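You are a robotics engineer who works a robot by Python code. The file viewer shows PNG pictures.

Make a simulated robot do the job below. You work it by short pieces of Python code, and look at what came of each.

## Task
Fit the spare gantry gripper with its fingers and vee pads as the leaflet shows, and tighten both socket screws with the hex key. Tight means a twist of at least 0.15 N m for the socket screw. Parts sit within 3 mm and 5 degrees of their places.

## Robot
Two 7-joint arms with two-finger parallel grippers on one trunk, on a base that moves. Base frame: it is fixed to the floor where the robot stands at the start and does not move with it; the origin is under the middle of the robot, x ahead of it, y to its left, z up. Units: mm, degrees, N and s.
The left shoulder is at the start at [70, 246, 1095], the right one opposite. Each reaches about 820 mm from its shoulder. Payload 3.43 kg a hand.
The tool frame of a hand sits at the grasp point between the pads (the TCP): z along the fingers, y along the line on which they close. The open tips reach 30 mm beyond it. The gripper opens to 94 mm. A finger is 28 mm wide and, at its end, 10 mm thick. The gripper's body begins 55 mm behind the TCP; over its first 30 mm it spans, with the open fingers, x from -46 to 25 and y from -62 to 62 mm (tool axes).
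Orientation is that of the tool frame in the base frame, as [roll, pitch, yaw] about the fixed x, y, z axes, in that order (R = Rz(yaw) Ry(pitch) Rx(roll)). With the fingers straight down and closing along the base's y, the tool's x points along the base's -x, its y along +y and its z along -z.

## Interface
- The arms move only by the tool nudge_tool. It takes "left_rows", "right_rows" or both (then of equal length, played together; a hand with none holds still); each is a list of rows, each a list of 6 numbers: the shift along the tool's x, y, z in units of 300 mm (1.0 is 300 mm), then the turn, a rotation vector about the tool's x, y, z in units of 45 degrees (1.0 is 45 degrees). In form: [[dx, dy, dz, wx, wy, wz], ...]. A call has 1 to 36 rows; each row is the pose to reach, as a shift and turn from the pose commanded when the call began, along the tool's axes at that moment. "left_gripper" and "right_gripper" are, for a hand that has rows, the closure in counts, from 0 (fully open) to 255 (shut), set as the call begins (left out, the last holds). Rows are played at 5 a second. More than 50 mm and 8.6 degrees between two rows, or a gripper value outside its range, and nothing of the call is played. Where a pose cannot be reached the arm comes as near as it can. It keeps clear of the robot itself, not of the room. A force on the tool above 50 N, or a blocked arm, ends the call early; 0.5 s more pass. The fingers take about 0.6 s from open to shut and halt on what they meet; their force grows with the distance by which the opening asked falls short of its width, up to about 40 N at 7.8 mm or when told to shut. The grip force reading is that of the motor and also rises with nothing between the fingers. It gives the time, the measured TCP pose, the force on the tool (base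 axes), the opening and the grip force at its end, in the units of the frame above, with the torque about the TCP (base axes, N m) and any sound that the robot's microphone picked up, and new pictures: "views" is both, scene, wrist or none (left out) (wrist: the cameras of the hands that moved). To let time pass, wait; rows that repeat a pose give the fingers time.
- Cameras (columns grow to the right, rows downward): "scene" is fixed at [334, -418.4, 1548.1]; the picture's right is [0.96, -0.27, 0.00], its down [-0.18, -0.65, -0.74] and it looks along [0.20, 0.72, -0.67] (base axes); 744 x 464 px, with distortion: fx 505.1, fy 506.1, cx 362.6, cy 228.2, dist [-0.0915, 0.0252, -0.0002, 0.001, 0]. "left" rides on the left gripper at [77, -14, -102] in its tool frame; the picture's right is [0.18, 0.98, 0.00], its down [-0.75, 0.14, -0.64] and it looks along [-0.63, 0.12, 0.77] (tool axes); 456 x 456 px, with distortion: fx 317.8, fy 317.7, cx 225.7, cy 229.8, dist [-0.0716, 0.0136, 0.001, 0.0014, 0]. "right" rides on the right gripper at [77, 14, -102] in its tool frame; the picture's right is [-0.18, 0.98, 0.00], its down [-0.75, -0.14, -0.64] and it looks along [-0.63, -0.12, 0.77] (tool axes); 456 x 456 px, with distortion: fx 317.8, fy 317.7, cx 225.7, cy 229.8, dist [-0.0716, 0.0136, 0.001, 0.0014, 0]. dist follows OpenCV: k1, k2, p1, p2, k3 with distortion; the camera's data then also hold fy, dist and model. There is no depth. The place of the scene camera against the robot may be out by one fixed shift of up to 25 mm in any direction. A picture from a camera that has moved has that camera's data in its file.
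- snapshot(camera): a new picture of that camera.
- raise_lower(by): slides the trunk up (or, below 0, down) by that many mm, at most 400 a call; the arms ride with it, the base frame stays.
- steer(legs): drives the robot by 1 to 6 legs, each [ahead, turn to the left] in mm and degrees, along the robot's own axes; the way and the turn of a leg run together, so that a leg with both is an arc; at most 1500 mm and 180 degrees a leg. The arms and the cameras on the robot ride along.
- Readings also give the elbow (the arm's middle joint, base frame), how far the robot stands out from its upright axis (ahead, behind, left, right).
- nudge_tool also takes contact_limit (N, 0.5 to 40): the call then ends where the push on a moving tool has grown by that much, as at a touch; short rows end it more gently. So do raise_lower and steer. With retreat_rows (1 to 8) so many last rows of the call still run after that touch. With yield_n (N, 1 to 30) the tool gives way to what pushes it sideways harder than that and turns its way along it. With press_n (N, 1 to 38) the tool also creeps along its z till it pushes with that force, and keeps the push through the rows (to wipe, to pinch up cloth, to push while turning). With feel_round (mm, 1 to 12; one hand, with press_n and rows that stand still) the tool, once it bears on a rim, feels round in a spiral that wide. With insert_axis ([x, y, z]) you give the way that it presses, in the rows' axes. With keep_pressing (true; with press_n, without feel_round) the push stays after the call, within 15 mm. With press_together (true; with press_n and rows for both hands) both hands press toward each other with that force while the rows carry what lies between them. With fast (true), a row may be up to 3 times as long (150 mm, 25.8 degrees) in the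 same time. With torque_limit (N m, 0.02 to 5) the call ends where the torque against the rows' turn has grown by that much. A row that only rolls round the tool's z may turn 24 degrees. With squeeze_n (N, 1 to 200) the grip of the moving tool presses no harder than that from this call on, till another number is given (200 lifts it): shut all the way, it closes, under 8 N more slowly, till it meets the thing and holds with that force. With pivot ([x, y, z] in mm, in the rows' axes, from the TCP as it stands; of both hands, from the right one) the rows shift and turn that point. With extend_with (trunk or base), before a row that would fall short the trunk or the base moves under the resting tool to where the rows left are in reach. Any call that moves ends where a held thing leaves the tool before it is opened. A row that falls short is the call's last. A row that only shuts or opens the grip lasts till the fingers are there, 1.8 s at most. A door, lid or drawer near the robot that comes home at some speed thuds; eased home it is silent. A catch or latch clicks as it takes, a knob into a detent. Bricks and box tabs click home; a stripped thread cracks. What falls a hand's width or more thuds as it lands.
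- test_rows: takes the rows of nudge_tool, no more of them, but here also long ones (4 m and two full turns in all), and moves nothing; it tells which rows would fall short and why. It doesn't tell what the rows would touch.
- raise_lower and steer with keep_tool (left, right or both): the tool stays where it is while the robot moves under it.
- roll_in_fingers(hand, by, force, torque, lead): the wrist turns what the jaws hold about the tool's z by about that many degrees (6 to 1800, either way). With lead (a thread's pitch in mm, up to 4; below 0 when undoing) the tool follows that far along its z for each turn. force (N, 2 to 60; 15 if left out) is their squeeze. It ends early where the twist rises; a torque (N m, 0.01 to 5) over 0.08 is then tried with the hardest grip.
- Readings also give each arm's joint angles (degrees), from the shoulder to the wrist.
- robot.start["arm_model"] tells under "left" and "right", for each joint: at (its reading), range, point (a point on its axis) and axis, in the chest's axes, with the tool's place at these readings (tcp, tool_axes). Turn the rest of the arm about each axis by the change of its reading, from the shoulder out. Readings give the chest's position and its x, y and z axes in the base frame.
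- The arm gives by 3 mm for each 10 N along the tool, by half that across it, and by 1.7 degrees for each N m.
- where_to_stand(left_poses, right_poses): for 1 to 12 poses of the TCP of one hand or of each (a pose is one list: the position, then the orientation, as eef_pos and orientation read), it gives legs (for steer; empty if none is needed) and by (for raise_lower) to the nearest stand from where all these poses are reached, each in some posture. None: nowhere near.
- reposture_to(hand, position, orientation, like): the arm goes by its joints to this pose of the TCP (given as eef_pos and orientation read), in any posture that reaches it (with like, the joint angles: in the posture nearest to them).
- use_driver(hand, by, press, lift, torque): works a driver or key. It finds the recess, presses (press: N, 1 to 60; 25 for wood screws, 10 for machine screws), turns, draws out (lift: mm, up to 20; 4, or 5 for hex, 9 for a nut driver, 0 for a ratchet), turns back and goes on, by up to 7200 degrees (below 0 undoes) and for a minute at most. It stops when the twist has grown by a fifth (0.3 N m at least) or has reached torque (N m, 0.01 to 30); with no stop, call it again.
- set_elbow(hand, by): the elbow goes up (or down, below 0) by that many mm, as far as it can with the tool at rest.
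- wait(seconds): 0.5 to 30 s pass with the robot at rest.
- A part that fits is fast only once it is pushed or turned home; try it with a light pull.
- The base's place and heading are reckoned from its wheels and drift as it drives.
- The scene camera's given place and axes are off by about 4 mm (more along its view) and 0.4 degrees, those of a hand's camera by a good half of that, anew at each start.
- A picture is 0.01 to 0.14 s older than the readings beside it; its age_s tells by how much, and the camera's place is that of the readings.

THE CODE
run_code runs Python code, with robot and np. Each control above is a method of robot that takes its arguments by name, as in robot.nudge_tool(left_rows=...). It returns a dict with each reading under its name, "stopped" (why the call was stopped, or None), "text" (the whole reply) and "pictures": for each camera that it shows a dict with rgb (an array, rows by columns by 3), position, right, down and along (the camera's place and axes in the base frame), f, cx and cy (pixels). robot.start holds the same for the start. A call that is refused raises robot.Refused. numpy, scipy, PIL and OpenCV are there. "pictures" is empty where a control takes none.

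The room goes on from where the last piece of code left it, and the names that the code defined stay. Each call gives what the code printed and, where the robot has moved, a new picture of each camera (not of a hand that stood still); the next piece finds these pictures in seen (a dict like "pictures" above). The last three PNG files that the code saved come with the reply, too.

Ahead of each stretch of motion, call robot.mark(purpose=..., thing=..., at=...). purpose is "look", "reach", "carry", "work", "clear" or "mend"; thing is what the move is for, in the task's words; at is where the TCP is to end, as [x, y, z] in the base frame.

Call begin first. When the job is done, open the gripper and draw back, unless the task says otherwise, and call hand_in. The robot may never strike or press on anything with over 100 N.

Request:
begin()

```text
The code runs in /workdir/runs/start0.
time: 0.0
left_eef_pos: [250.3, 152.3, 1204.6]
left_orientation: [179.9, -0.1, -179.9]
left_wrist_force: [0.7, -0.7, -0.5]
left_torque: [0.03, 0.02, 0.02]
left_opening: 94.0
left_grip_force: 0.0
left_joint angles: [147.7, 51.5, 91.2, 120.7, 94.1, 138.3, -153.2]
left_elbow: [178.7, 451.9, 1267.2]
right_eef_pos: [289.0, -52.9, 1103.3]
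right_orientation: [179.9, -0.1, -180.0]
right_wrist_force: [0.0, 0.2, 0.0]
right_torque: [0.01, -0.01, 0.02]
right_opening: 94.0
right_grip_force: 0.0
right_joint angles: [142.0, 33.9, 81.2, 122.7, 104.7, 104.0, -129.0]
right_elbow: [232.6, -380.4, 1293.5]
trunk travel left (down, up): [-675.0, 165.0]
robot x, y, heading: [0.7, 0.1, -0.1]
stands out: [349.0, 272.0, 518.0, 448.0]
chest position: [-1.1, 0.8, 1093.9]
chest axes: [[1.0, 0.0, -0.0001], [0.0, 1.0, 0.0], [0.0001, 0.0, 1.0]]
at 0 s; pictures: scene, right, left
```

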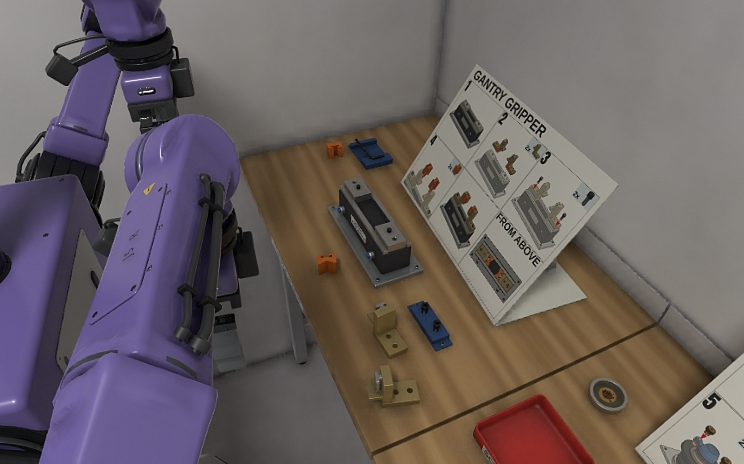

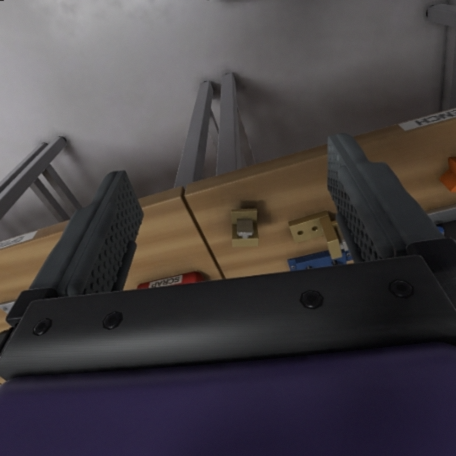

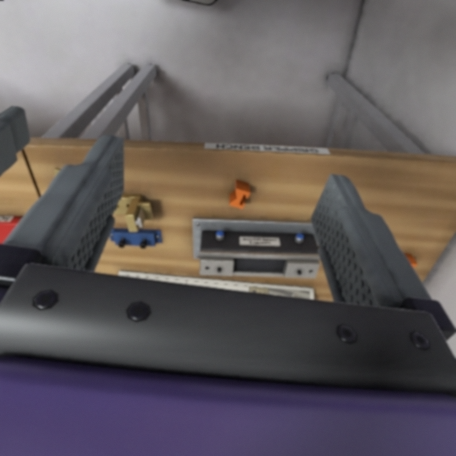

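```python
from PIL import Image
import cv2, json
print(robot.start.keys())
for k,v in robot.start.items():
    if k not in('pictures','text'): print(k, v)
P=robot.start['pictures']
for c in P:
    print(c,{k:v for k,v in P[c].items() if k!='rgb'})
def up(img,box,s,name):
    im=Image.fromarray(img).crop(box)
    im=im.resize((int(im.width*s),int(im.height*s)),Image.BICUBIC)
    im.save(name)
up(P['scene']['rgb'],(390,50,630,340),5,'a.png')
up(P['scene']['rgb'],(290,120,480,420),5,'b.png')
```

```text
dict_keys(['stopped', 'text', 'time', 'left_eef_pos', 'left_orientation', 'left_wrist_force', 'left_torque', 'left_opening', 'left_grip_force', 'left_joint angles', 'left_elbow', 'right_eef_pos', 'right_orientation', 'right_wrist_force', 'right_torque', 'right_opening', 'right_grip_force', 'right_joint angles', 'right_elbow', 'trunk travel left (down, up)', 'robot x, y, heading', 'stands out', 'chest position', 'chest axes', 'pictures', 'arm_model'])
stopped None
time 0.0
left_eef_pos [250.3, 152.3, 1204.6]
left_orientation [179.9, -0.1, -179.9]
left_wrist_force [0.7, -0.7, -0.5]
left_torque [0.03, 0.02, 0.02]
left_opening 94.0
left_grip_force 0.0
left_joint angles [147.7, 51.5, 91.2, 120.7, 94.1, 138.3, -153.2]
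left_elbow [178.7, 451.9, 1267.2]
right_eef_pos [289.0, -52.9, 1103.3]
right_orientation [179.9, -0.1, -180.0]
right_wrist_force [0.0, 0.2, 0.0]
right_torque [0.01, -0.01, 0.02]
right_opening 94.0
right_grip_force 0.0
right_joint angles [142.0, 33.9, 81.2, 122.7, 104.7, 104.0, -129.0]
right_elbow [232.6, -380.4, 1293.5]
trunk travel left (down, up) [-675.0, 165.0]
robot x, y, heading [0.7, 0.1, -0.1]
stands out [349.0, 272.0, 518.0, 448.0]
chest position [-1.1, 0.8, 1093.9]
chest axes [[1.0, 0.0, -0.0001], [0.0, 1.0, 0.0], [0.0001, 0.0, 1.0]]
arm_model {'left': {'at': [147.7, 51.49, 91.23, 120.69, 94.14, 138.29, -153.22], 'range': [[-66.0, 170.0], [-23.0, 147.0], [-147.0, 147.0], [2.0, 144.0], [-164.0, 164.0], [-164.0, 164.0], [-172.0, 172.0]], 'point': [[69.9, 177.0, 0.1], [69.9, 246.2, 0.1], [98.8, 314.2, 45.8], [178.1, 454.3, 172.5], [211.2, 364.8, 229.2], [250.8, 152.2, 299.7], [250.8, 152.2, 244.7]], 'axis': [[0.0, -1.0, 0.0], [-0.8453, 0.0, 0.5343], [-0.3327, -0.7824, -0.5264], [0.8541, -0.0134, -0.52], [-0.174, 0.9348, -0.3098], [0.3897, 0.7733, 0.5001], [-0.0001, 0.0002, 1.0]], 'slides': [False, False, False, False, False, False, False], 'tcp': [250.8, 152.2, 109.7], 'tool_axes': [[-1.0, -0.0005, -0.0001], [-0.0005, 1.0, -0.0001], [0.0001, -0.0002, -1.0]]}, 'right': {'at': [142.02, 33.89, 81.17, 122.74, 104.75, 104.03, -128.99], 'range': [[-66.0, 170.0], [-23.0, 147.0], [-147.0, 147.0], [2.0, 144.0], [-164.0, 164.0], [-164.0, 164.0], [-172.0, 172.0]], 'point': [[69.9, -177.1, 0.1], [69.9, -246.3, 0.1], [114.3, -294.8, 56.9], [231.4, -383.5, 199.6], [263.4, -278.1, 214.1], [288.6, -52.6, 198.7], [288.6, -52.6, 143.7]], 'axis': [[0.0, -1.0, 0.0], [0.7883, 0.0, -0.6153], [0.5107, -0.5577, 0.6543], [-0.7263, 0.1274, 0.6755], [0.1108, 0.9915, -0.0679], [-0.6728, 0.5454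, -0.4999], [0.0, 0.0004, -1.0]], 'slides': [False, False, False, False, False, False, False], 'tcp': [288.6, -52.5, 8.7], 'tool_axes': [[-1.0, 0.0005, 0.0], [0.0005, 1.0, 0.0004], [0.0, 0.0004, -1.0]]}}
scene {'position': array([ 334. , -418.4, 1548.1]), 'right': array([ 0.9637, -0.267 ,  0.    ]), 'down': array([-0.1788, -0.6454, -0.7426]), 'along': array([ 0.1983,  0.7156, -0.6697]), 'f': 505.1, 'cx': 362.6, 'cy': 228.2, 'fy': 506.1, 'dist': array([-0.0915,  0.0252, -0.0002,  0.001 ,  0.    ]), 'model': 'radial', 'age_s': 0.096}
right {'position': array([ 213.1,  -37.8, 1205.3]), 'right': array([1.845e-01, 9.828e-01, 4.000e-04]), 'down': array([ 0.7538, -0.1417,  0.6417]), 'along': array([ 0.6307, -0.1182, -0.767 ]), 'f': 317.8, 'cx': 225.7, 'cy': 229.8, 'fy': 317.7, 'dist': array([-0.0716,  0.0136,  0.001 ,  0.0014,  0.    ]), 'model': 'radial', 'age_s': 0.044}
left {'position': array([ 173. ,  138.9, 1306.9]), 'right': array([-0.1837,  0.983 , -0.002 ]), 'down': array([0.7536, 0.1422, 0.6418]), 'along': array([ 0.6312,  0.1163, -0.7669]), 'f': 317.8, 'cx': 225.7, 'cy': 229.8, 'fy': 317.7, 'dist': array([-0.0716,  0.0136,  0.001 ,  0.0014,  0.    ]), 'model': 'radial', 'age_s': 0.022}
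at 0 s; pictures: a.png, b.png
```

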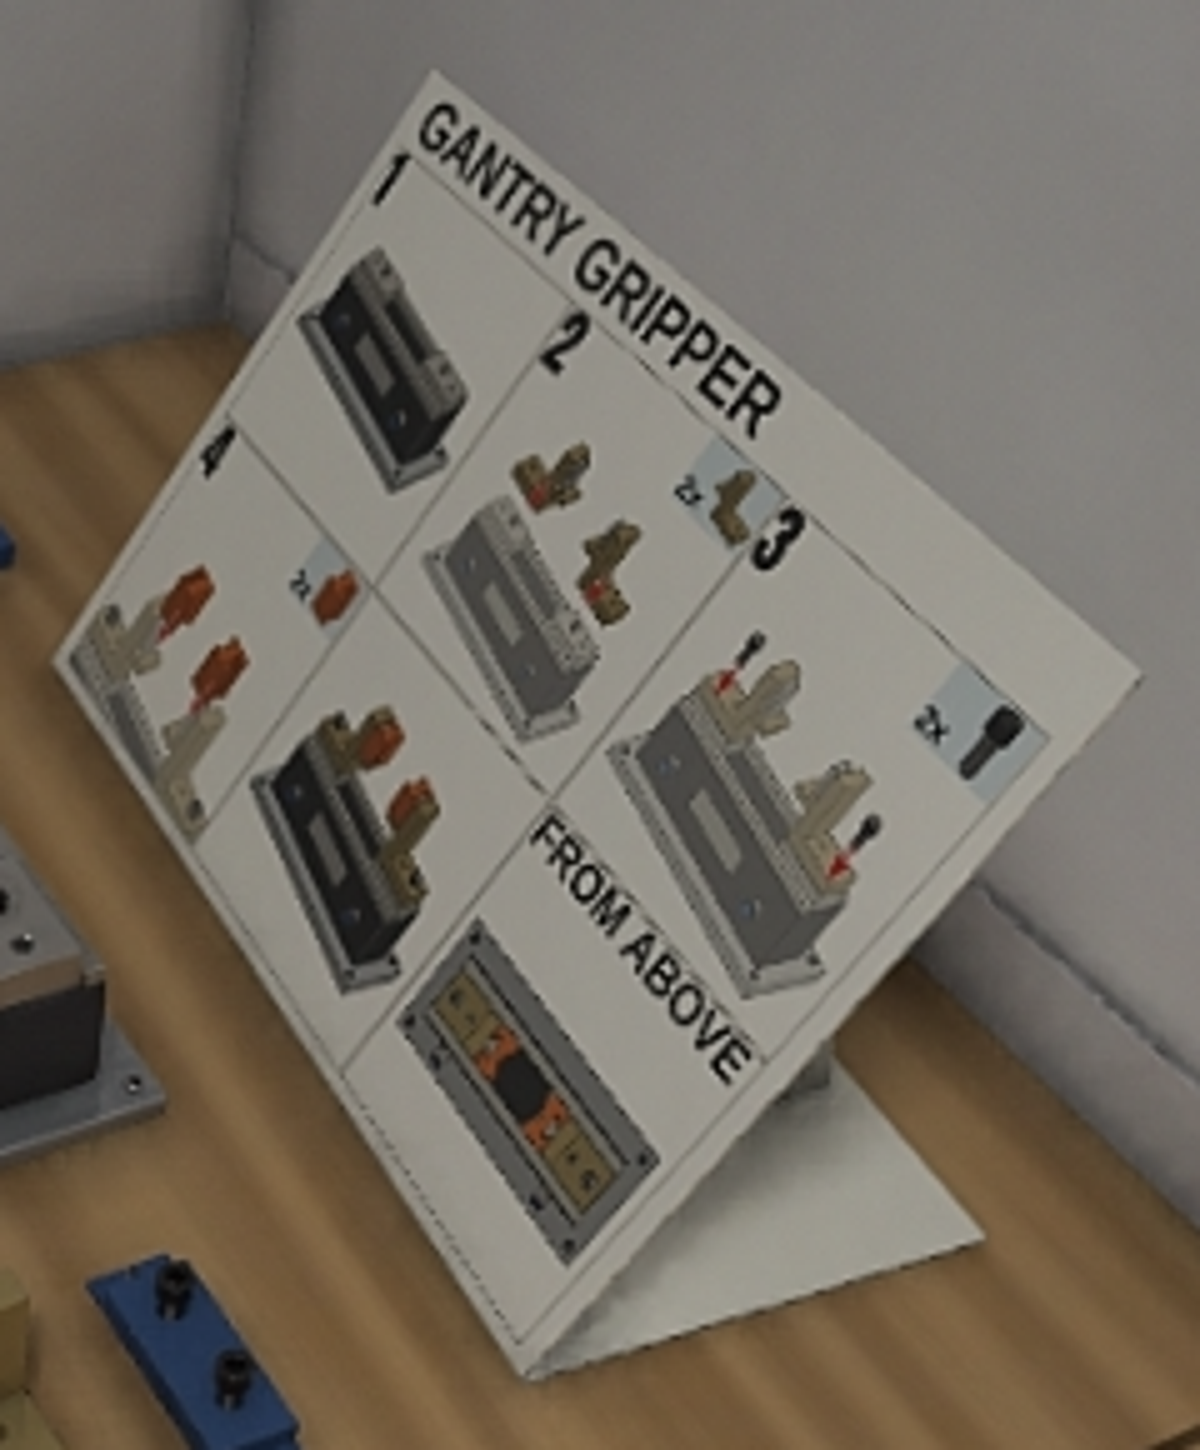

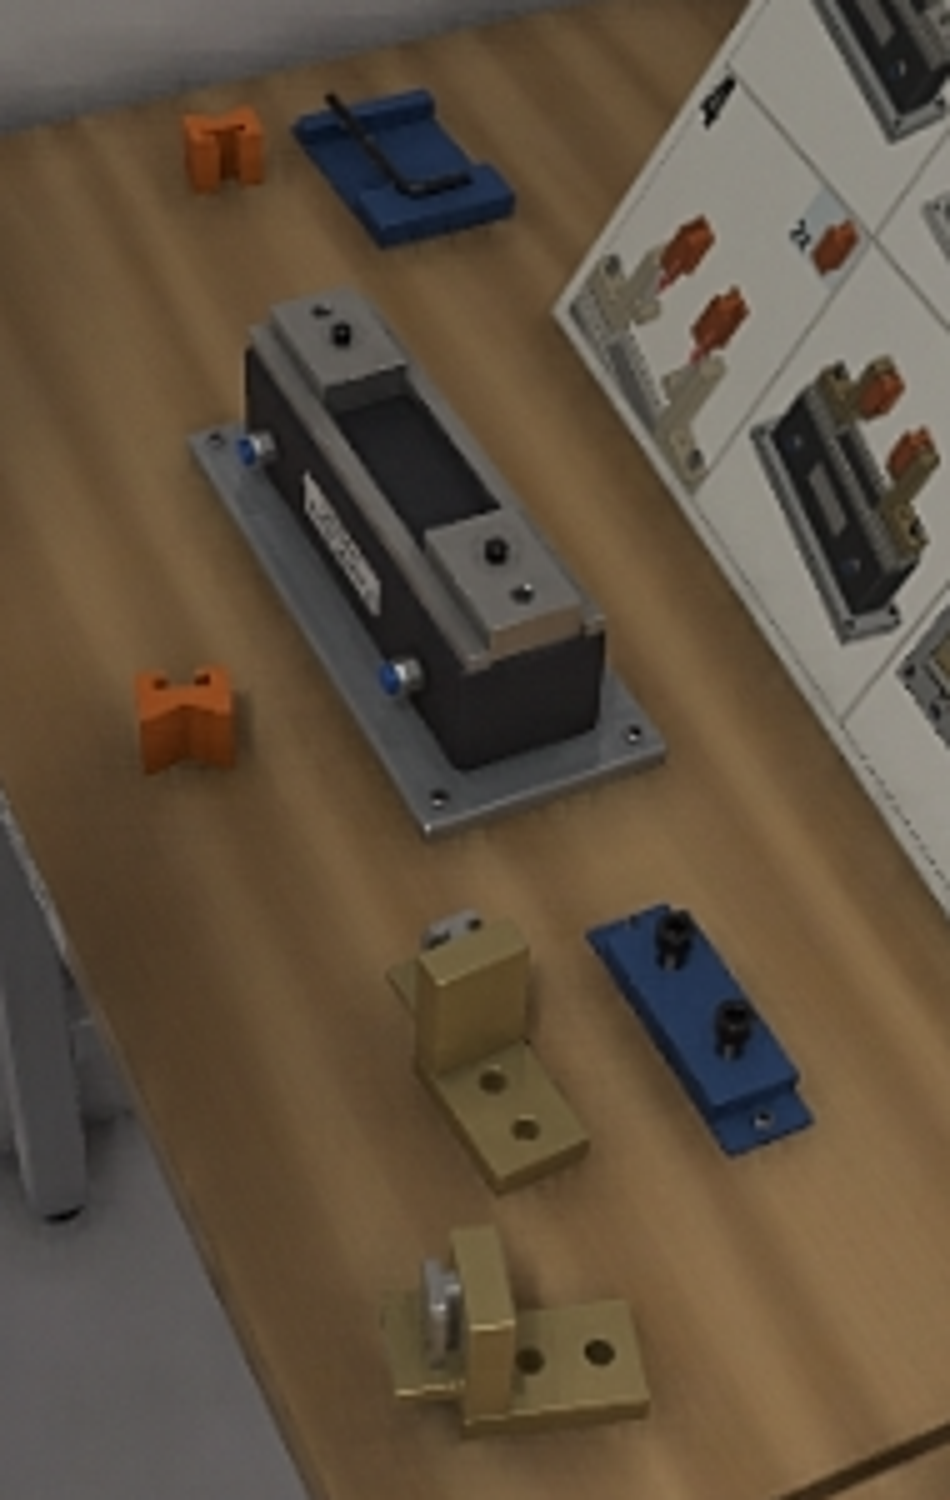

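```python
from scipy.spatial.transform import Rotation as Rot
def snap(cam,n=6):
    ps=[robot.snapshot(camera=cam)['pictures'][cam] for i in range(n)]
    p=dict(ps[-1]); p['rgb']=np.clip(np.mean([q['rgb'].astype(float) for q in ps],axis=0),0,255).round().astype(np.uint8)
    return p
def KD(p): return np.array([[p['f'],0,p['cx']],[0,p['fy'],p['cy']],[0,0,1.]]),np.array(p['dist'],float)
def camR(p):
    M=np.array([p['right'],p['down'],p['along']],float)
    U,S,Vt=np.linalg.svd(M); return U@Vt
def ray(p,u,v):
    K,D=KD(p)
    xy=cv2.undistortPoints(np.array([[[u,v]]],float),K,D)[0,0]
    d=camR(p).T@np.array([xy[0],xy[1],1.]); return d/np.linalg.norm(d)
def onz(p,u,v,z):
    d=ray(p,u,v); o=np.array(p['position'],float); return o+d*(z-o[2])/d[2]
def proj(p,X):
    K,D=KD(p); X=np.atleast_2d(np.array(X,float))
    c=(X-np.array(p['position']))@camR(p).T
    uv,_=cv2.projectPoints(c,np.zeros(3),np.zeros(3),K,D); return uv[:,0,:]
def tri(obs):
    A=np.zeros((3,3));b=np.zeros(3)
    for p,u,v in obs:
        d=ray(p,u,v);M=np.eye(3)-np.outer(d,d);A+=M;b+=M@np.array(p['position'])
    X=np.linalg.solve(A,b)
    return X,[np.round(proj(p,X)[0]-[u,v],1) for p,u,v in obs]
S0=snap('scene',10); L0=snap('left'); R0=snap('right')
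src=np.float32([[390+433/5,50+68/5],[390+1140/5,50+672/5],[390+525/5,50+1378/5],[390+52/5,50+660/5]])-0.5
dst=np.float32([[0,0],[1400,0],[1400,1000],[0,1000]])
H=cv2.getPerspectiveTransform(src,dst)
Image.fromarray(cv2.warpPerspective(S0['rgb'],H,(1400,1000),flags=cv2.INTER_CUBIC)).save('a.png')
up(L0['rgb'],(80,130,440,310),4,'b.png')
up(R0['rgb'],(200,150,456,310),5,'c.png')
```

```text
at 0 s; pictures: a.png, b.png, c.png
```

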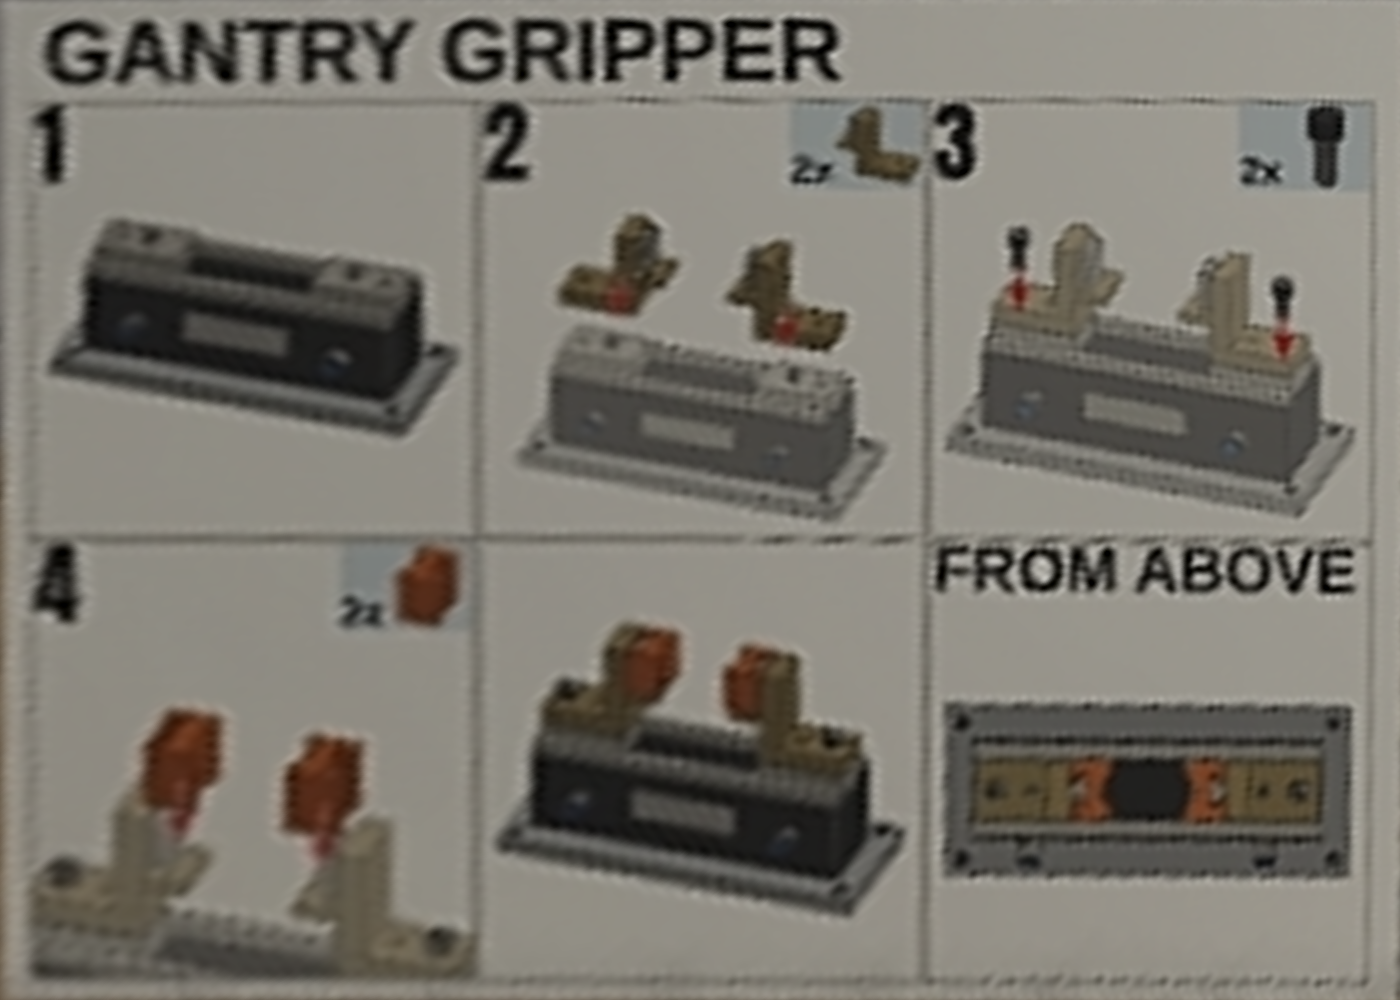

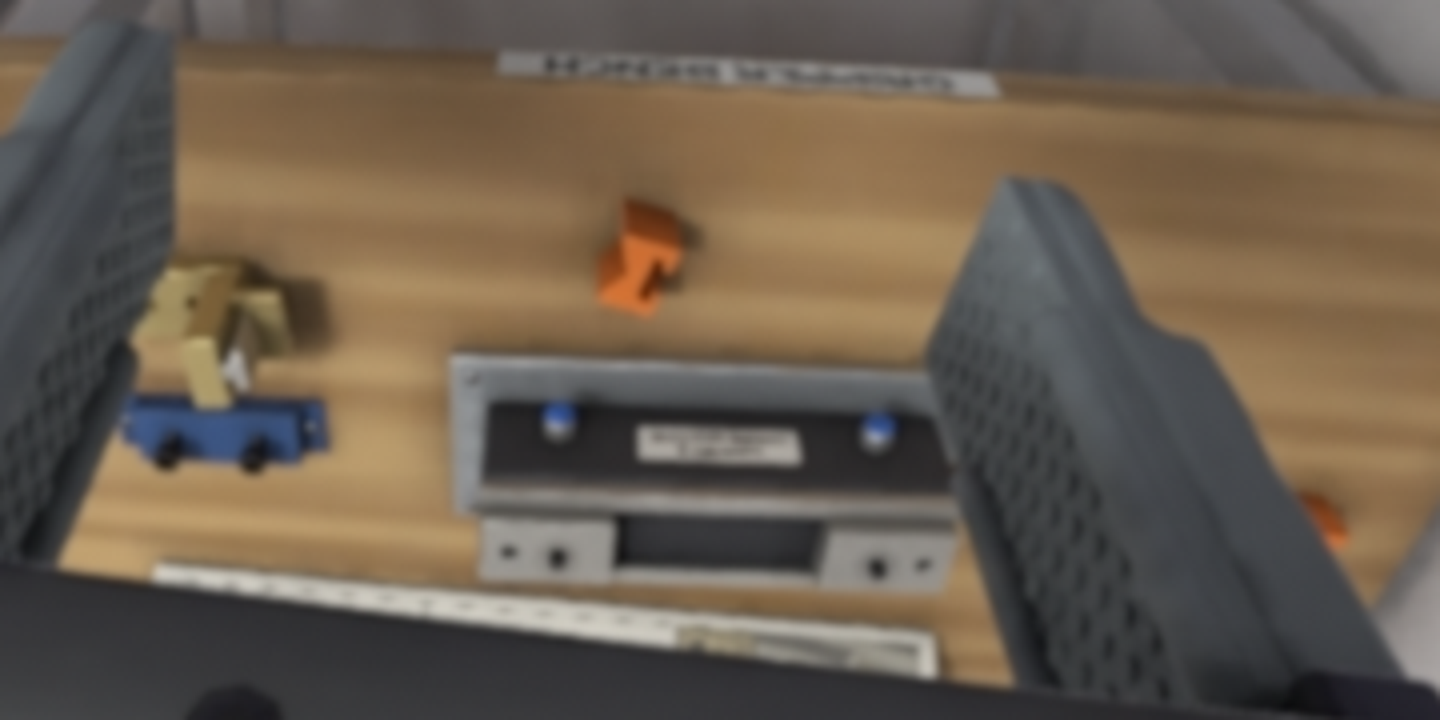

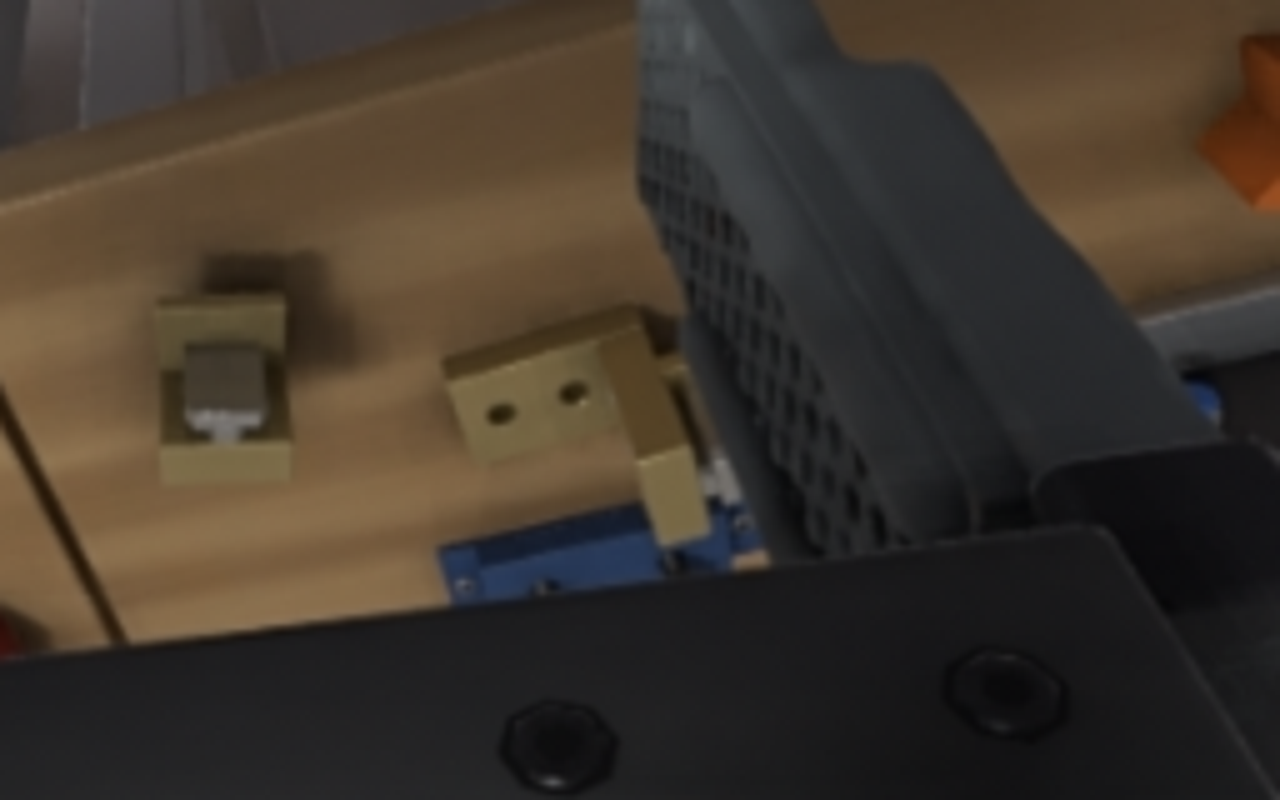

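```python
from PIL import ImageDraw
def zoom(p,box,s,name,pts=None,gain=1.0,grid=10,lines=None):
    img=p['rgb'] if isinstance(p,dict) else p
    img=np.clip(255*(img/255.*gain)**0.8,0,255).astype(np.uint8)
    x0,y0,x1,y1=box
    im=Image.fromarray(img).crop(box).resize((int((x1-x0)*s),int((y1-y0)*s)),Image.BICUBIC)
    d=ImageDraw.Draw(im)
    f=lambda u,v:((u-x0+0.5)*s,(v-y0+0.5)*s)
    if grid:
        for u in range((x0//grid+1)*grid,x1,grid):
            x=f(u,0)[0]; d.line([x,0,x,8],fill=(255,255,0)); d.text((x+2,8),str(u),fill=(255,255,0))
        for v in range((y0//grid+1)*grid,y1,grid):
            y=f(0,v)[1]; d.line([0,y,8,y],fill=(255,255,0)); d.text((10,y-5),str(v),fill=(255,255,0))
    if pts is not None:
        for u,v in pts:
            x,y=f(u,v); d.line([x-5,y,x+5,y],fill=(0,255,0)); d.line([x,y-5,x,y+5],fill=(0,255,0))
    if lines is not None:
        for a,b in lines:
            d.line([*f(*a),*f(*b)],fill=(0,255,0))
    if name: im.save(name)
    return im
zoom(S0,(320,130,400,175),16,'a.png',gain=1.3)
zoom(S0,(310,170,430,295),10,'b.png',gain=1.3)
zoom(S0,(360,295,460,412),11,'c.png',gain=1.3)
```

```text
at 0 s; pictures: a.png, b.png, c.png
```

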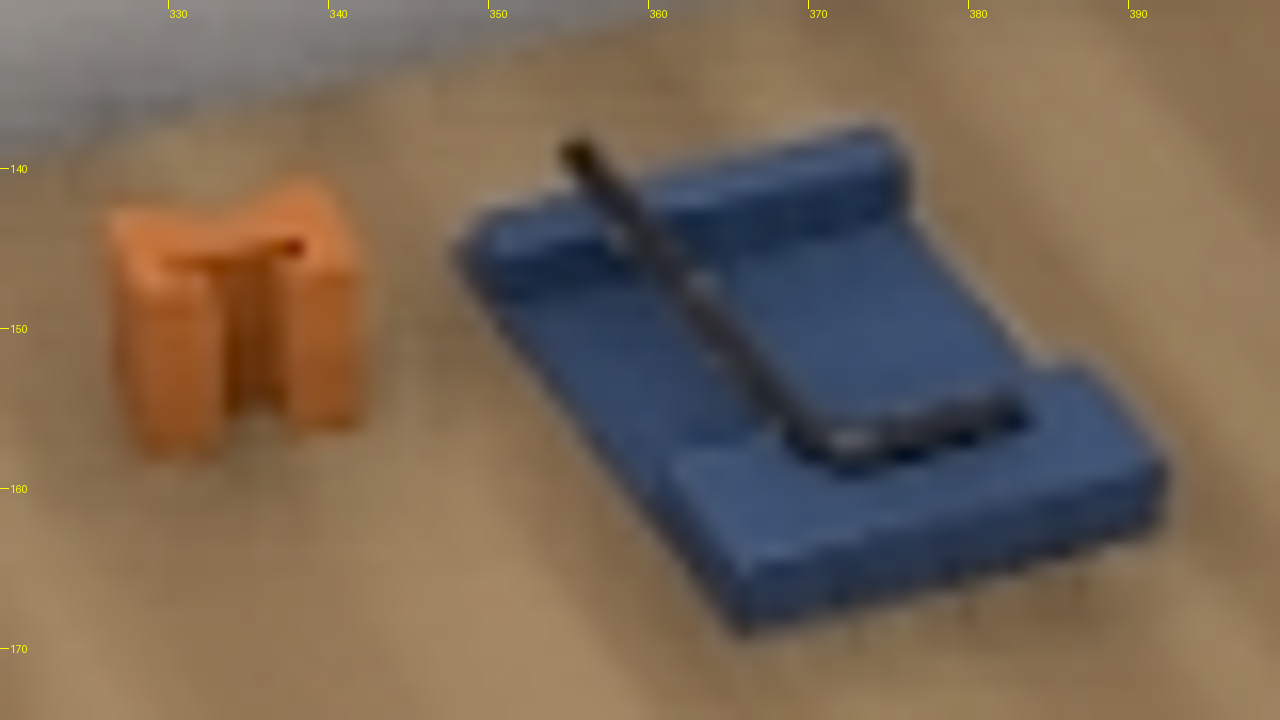

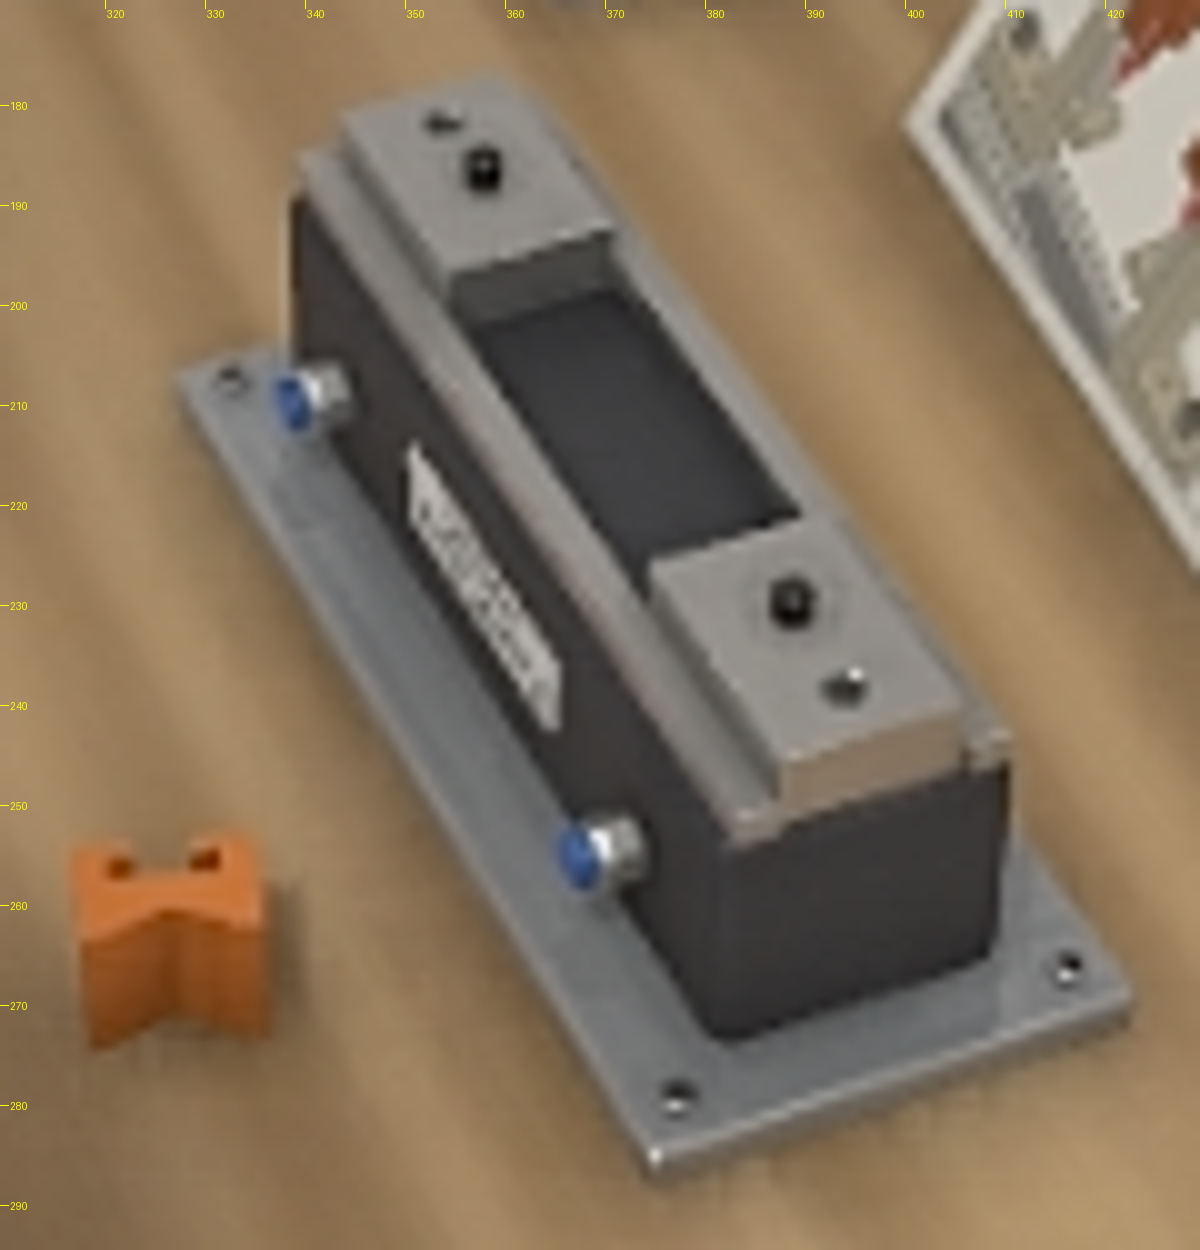

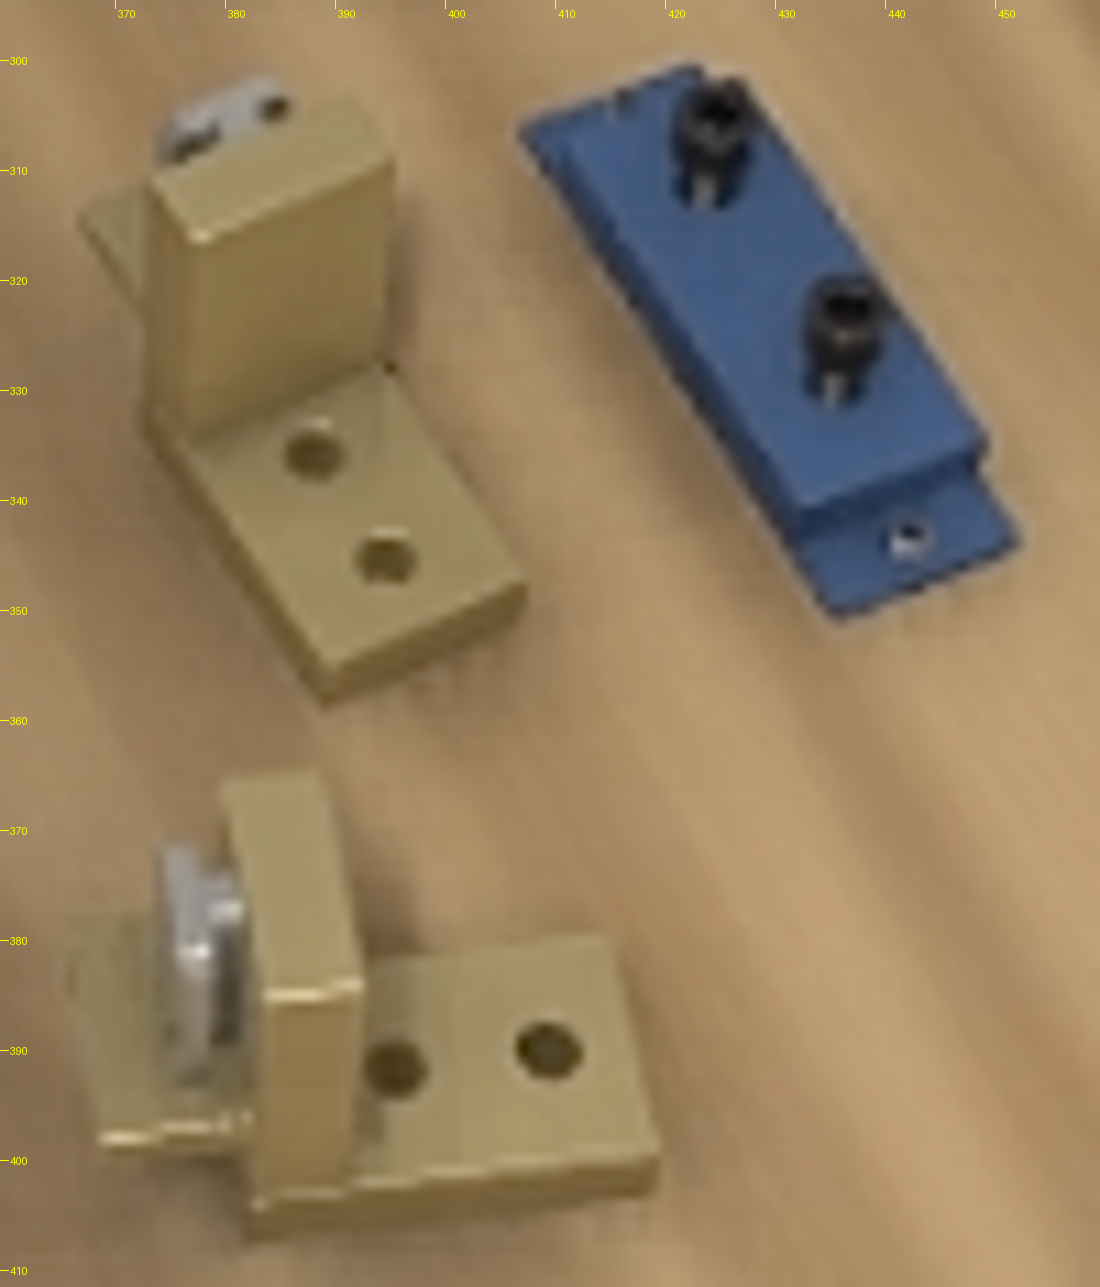

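```python
zoom(L0,(180,170,330,285),9,'a.png',gain=1.1)
zoom(L0,(100,185,175,255),14,'b.png',gain=1.1)
zoom(R0,(220,195,365,280),9,'c.png',gain=1.5)
```

```text
at 0 s; pictures: a.png, b.png, c.png
```

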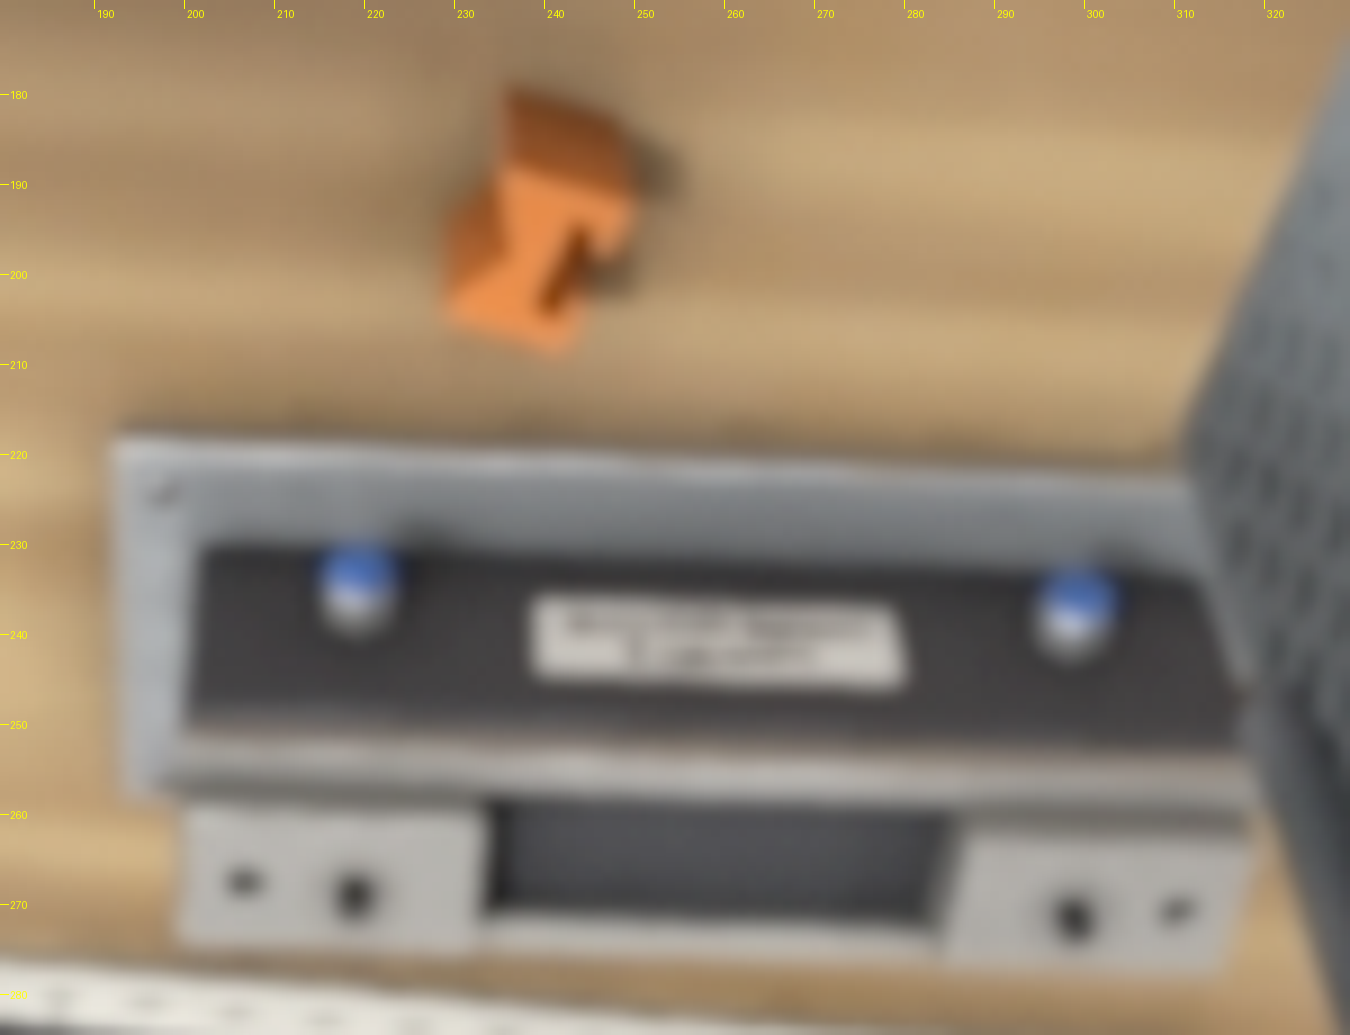

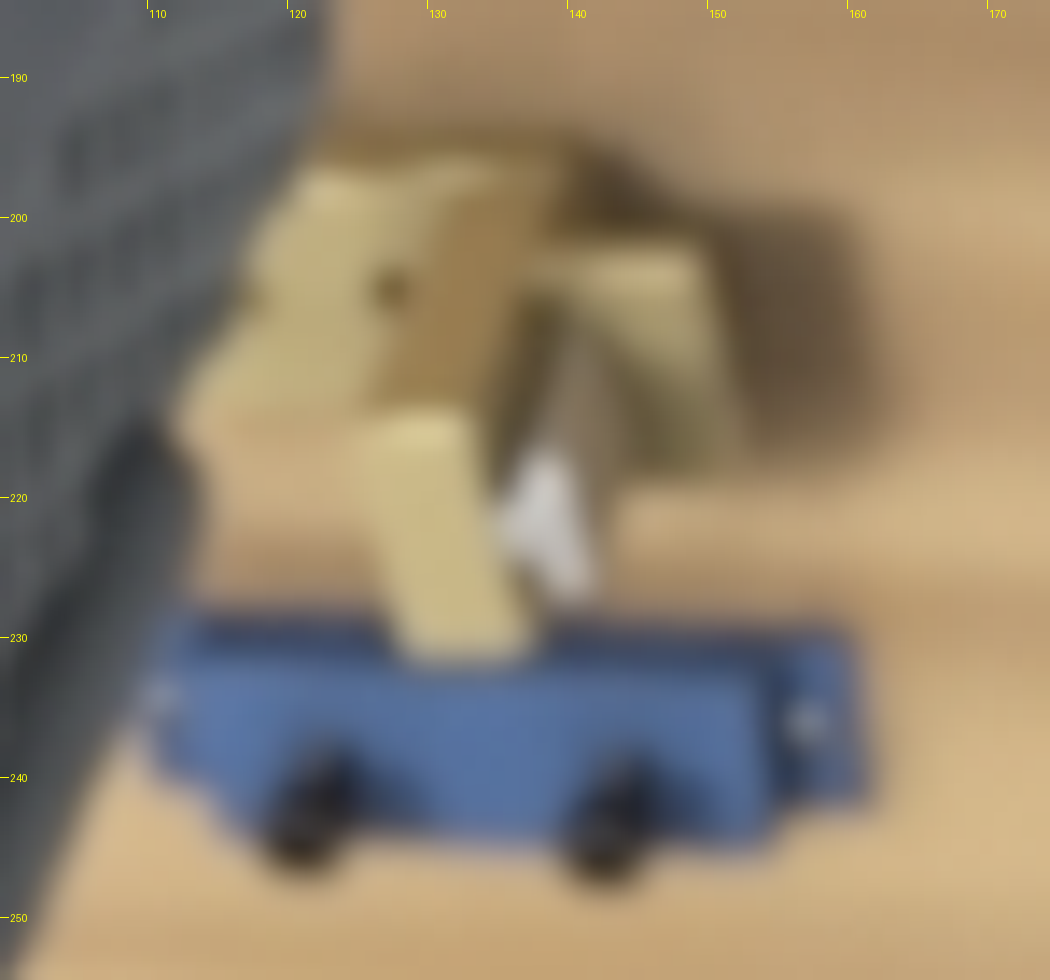

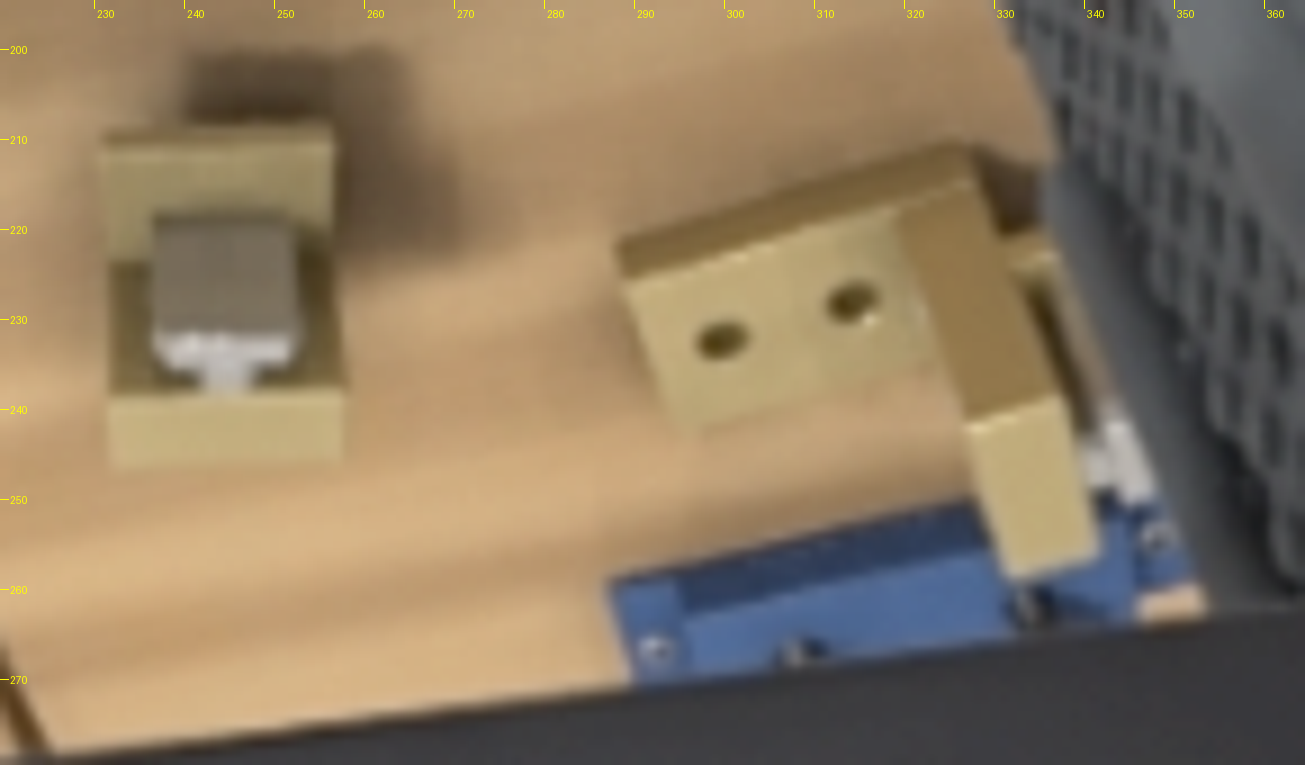

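```python
from scipy.optimize import least_squares
def Z(x0,y0,s): return lambda X,Y:(x0+X/s-0.5,y0+Y/s-0.5)
sc=Z(360,295,11); sb=Z(310,170,10); sa=Z(320,130,16); la=Z(180,170,9); lb=Z(100,185,14); rc=Z(220,195,9)
cams={'S0':S0,'L0':L0,'R0':R0}
obs={
'A_out':[('S0',sc(385,559)),('R0',rc(722,341))],
'A_in':[('S0',sc(314,456)),('R0',rc(852,302)),('L0',lb(391,290))],
'A_t1':[('S0',sc(152,180)),('R0',rc(1062,395)),('L0',lb(467,410))],
'A_t2':[('S0',sc(197,238)),('R0',rc(968,426)),('L0',lb(352,425))],
'A_t3':[('S0',sc(395,155)),('R0',rc(1008,580)),('L0',lb(400,665))],
'A_t4':[('S0',sc(350,98)),('R0',rc(1103,553)),('L0',lb(540,655))],
'A_b1':[('S0',sc(327,670)),('R0',rc(622,282))],
'A_b2':[('S0',sc(528,582)),('R0',rc(682,435))],
'B_t1':[('S0',sc(222,778)),('R0',rc(342,388))],
'B_t2':[('S0',sc(318,770)),('R0',rc(346,457))],
'B_t3':[('S0',sc(362,985)),('R0',rc(110,466))],
'B_t4':[('S0',sc(266,997)),('R0',rc(108,397))],
'B_l1':[('S0',sc(100,1140)),('R0',rc(103,148))],
'hold_s':[('S0',sc(908,538)),('R0',rc(655,649)),('L0',lb(160,697))],
'hold_c':[('S0',sc(838,620)),('R0',rc(608,580))],
'scr1':[('S0',sc(714,110)),('L0',lb(602,850))],
'scr2':[('S0',sc(846,305)),('L0',lb(303,840))],
'h1':[('S0',sb(845,686)),('L0',la(244,882))],
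'h2':[('S0',sb(442,123)),('L0',la(1177,911))],
'd1':[('S0',sb(792,602)),('L0',la(355,896))],
'd2':[('S0',sb(483,170)),('L0',la(1075,919))],
'ps':[('S0',sb(677,1096)),('L0',la(163,494))],
'pc':[('S0',sb(655,1158)),('L0',la(110,445))],
'b1':[('S0',sb(580,855)),('L0',la(358,565))],
'b2':[('S0',sb(293,403)),('L0',la(1078,590))],
'j1a':[('S0',sb(648,568)),('L0',la(490,810))],
'j1b':[('S0',sb(780,765)),('L0',la(182,805))],
'j2a':[('S0',sb(450,275)),('L0',la(962,830))],
'P1a':[('S0',sb(85,938)),('L0',la(497,168))],
'P1b':[('S0',sb(262,918)),('L0',la(443,320))],
'P1c':[('S0',sb(250,833)),('L0',la(568,357))],
'P1d':[('S0',sb(72,847)),('L0',la(640,205))],
'P1e':[('S0',sb(92,1050)),('L0',la(505,85))],
}
def adj(p,dp,dr):
    q=dict(p); Rm=Rot.from_rotvec(np.radians(dr)).as_matrix()
    q['position']=np.array(p['position'])+dp
    for k in('right','down','along'): q[k]=Rm@np.array(p[k])
    return q
def ba(cams,obs,sig):
    names=list(obs); cn=list(cams)
    X0=np.array([tri([(cams[c],*uv) for c,uv in obs[n]])[0] for n in names])
    def unpack(x):
        return {c:adj(cams[c],x[6*i:6*i+3],x[6*i+3:6*i+6]) for i,c in enumerate(cn)},x[6*len(cn):].reshape(-1,3)
    def res(x):
        C,X=unpack(x); r=[]
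        for i,c in enumerate(cn): r+=list(x[6*i:6*i+3]/sig[c][0])+list(x[6*i+3:6*i+6]/sig[c][1])
        for n,Xn in zip(names,X):
            for c,uv in obs[n]: r+=list((proj(C[c],Xn)[0]-uv)/0.4)
        return np.array(r)
    s=least_squares(res,np.r_[np.zeros(6*len(cn)),X0.ravel()],loss='soft_l1')
    C,X=unpack(s.x)
    for i,c in enumerate(cn): print(c,s.x[6*i:6*i+6].round(2))
    for n,Xn in zip(names,X): print(n,Xn.round(1),[(proj(C[c],Xn)[0]-uv).round(1).tolist() for c,uv in obs[n]])
    return C,dict(zip(names,X))
np.set_printoptions(suppress=True,linewidth=160)
C,X=ba(cams,obs,{'S0':(14,0.3),'L0':(1.5,0.2),'R0':(1.5,0.2)})
```

```text
S0 [  8.66  -8.9  -12.83   0.1   -0.02  -0.24]
L0 [-0.08  0.04 -0.19  0.05  0.02  0.09]
R0 [-0.01  0.04  0.31 -0.11 -0.01 -0.01]
A_out [518.6  11.  863.4] [[-0.0, 0.0], [0.0, 0.0]]
A_in [514.1  31.  863.8] [[-0.1, -0.1], [-0.2, 0.1], [0.2, -0.1]]
A_t1 [494.4  50.5 910.9] [[-0.1, 0.0], [-0.0, -0.2], [-0.0, 0.6]]
A_t2 [497.3  37.7 911.9] [[-0.0, 0.2], [0.2, -0.0], [-0.1, 0.1]]
A_t3 [528.6  43.5 913.4] [[0.0, 0.0], [0.0, 0.4], [0.1, -0.9]]
A_t4 [527.6  58.1 910.5] [[0.5, -0.4], [0.2, -0.2], [-0.5, -0.6]]
A_b1 [505.1  -3.6 861.7] [[-0.0, 0.0], [0.0, 0.0]]
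A_b2 [538.2   3.6 862.2] [[0.1, -0.7], [-0.3, -0.3]]
B_t1 [474.7 -47.4 911.7] [[-0.1, 0.2], [0.1, 0.1]]
B_t2 [487.6 -48.7 911.2] [[0.1, -0.2], [-0.1, -0.1]]
B_t3 [482.8 -81.1 912.1] [[-0.0, 0.1], [0.1, 0.1]]
B_t4 [470.7 -79.2 911.4] [[-0.1, 0.2], [0.1, 0.1]]
B_l1 [450.3 -76.2 881.5] [[0.0, -0.1], [-0.1, -0.1]]
hold_s [594.8  -2.5 856.7] [[-0.2, 0.2], [-0.1, 0.1], [0.2, 0.3]]
hold_c [582.3  -8.9 850.5] [[-0.0, 0.0], [0.0, 0.0]]
scr1 [586.7  61.8 882.3] [[-0.1, 0.1], [0.1, 0.2]]
scr2 [592.7  22.7 881.8] [[-0.0, 0.1], [0.0, 0.1]]
h1 [570.8 180.2 930.9] [[0.0, -0.0], [-0.0, -0.0]]
h2 [545.3 358.  931. ] [[0.0, -0.1], [-0.0, -0.1]]
d1 [567.8 201.1 933.4] [[0.1, -0.1], [-0.0, -0.1]]
d2 [548.4 337.8 933.6] [[0.1, -0.2], [-0.1, -0.2]]
ps [534. 155. 863.] [[0.2, -0.3], [-0.1, -0.3]]
pc [526.2 143.4 860.7] [[0.0, -0.0], [-0.0, -0.0]]
b1 [526.4 193.9 887.1] [[-0.2, 0.3], [0.1, 0.4]]
b2 [506.9 332.9 886.3] [[-0.1, 0.3], [0.1, 0.2]]
j1a [547.7 223.4 926.6] [[-0.1, 0.1], [0.0, 0.1]]
j1b [554.3 166.  929.1] [[-0.0, 0.0], [0.0, 0.0]]
j2a [534.2 311.5 929.2] [[-0.1, 0.3], [0.1, 0.3]]
P1a [436.3 202.7 882. ] [[-0.2, 0.3], [0.1, 0.4]]
P1b [468.7 199.2 882.7] [[0.1, -0.1], [-0.0, -0.1]]
P1c [472.5 223.2 881.5] [[0.3, -0.5], [-0.1, -0.6]]
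P1d [439.8 229.2 879.7] [[0.1, -0.1], [-0.0, -0.1]]
P1e [436.6 204.7 851.3] [[0.1, -0.1], [-0.0, -0.1]]
at 0 s; pictures: none, as the robot has not moved
```

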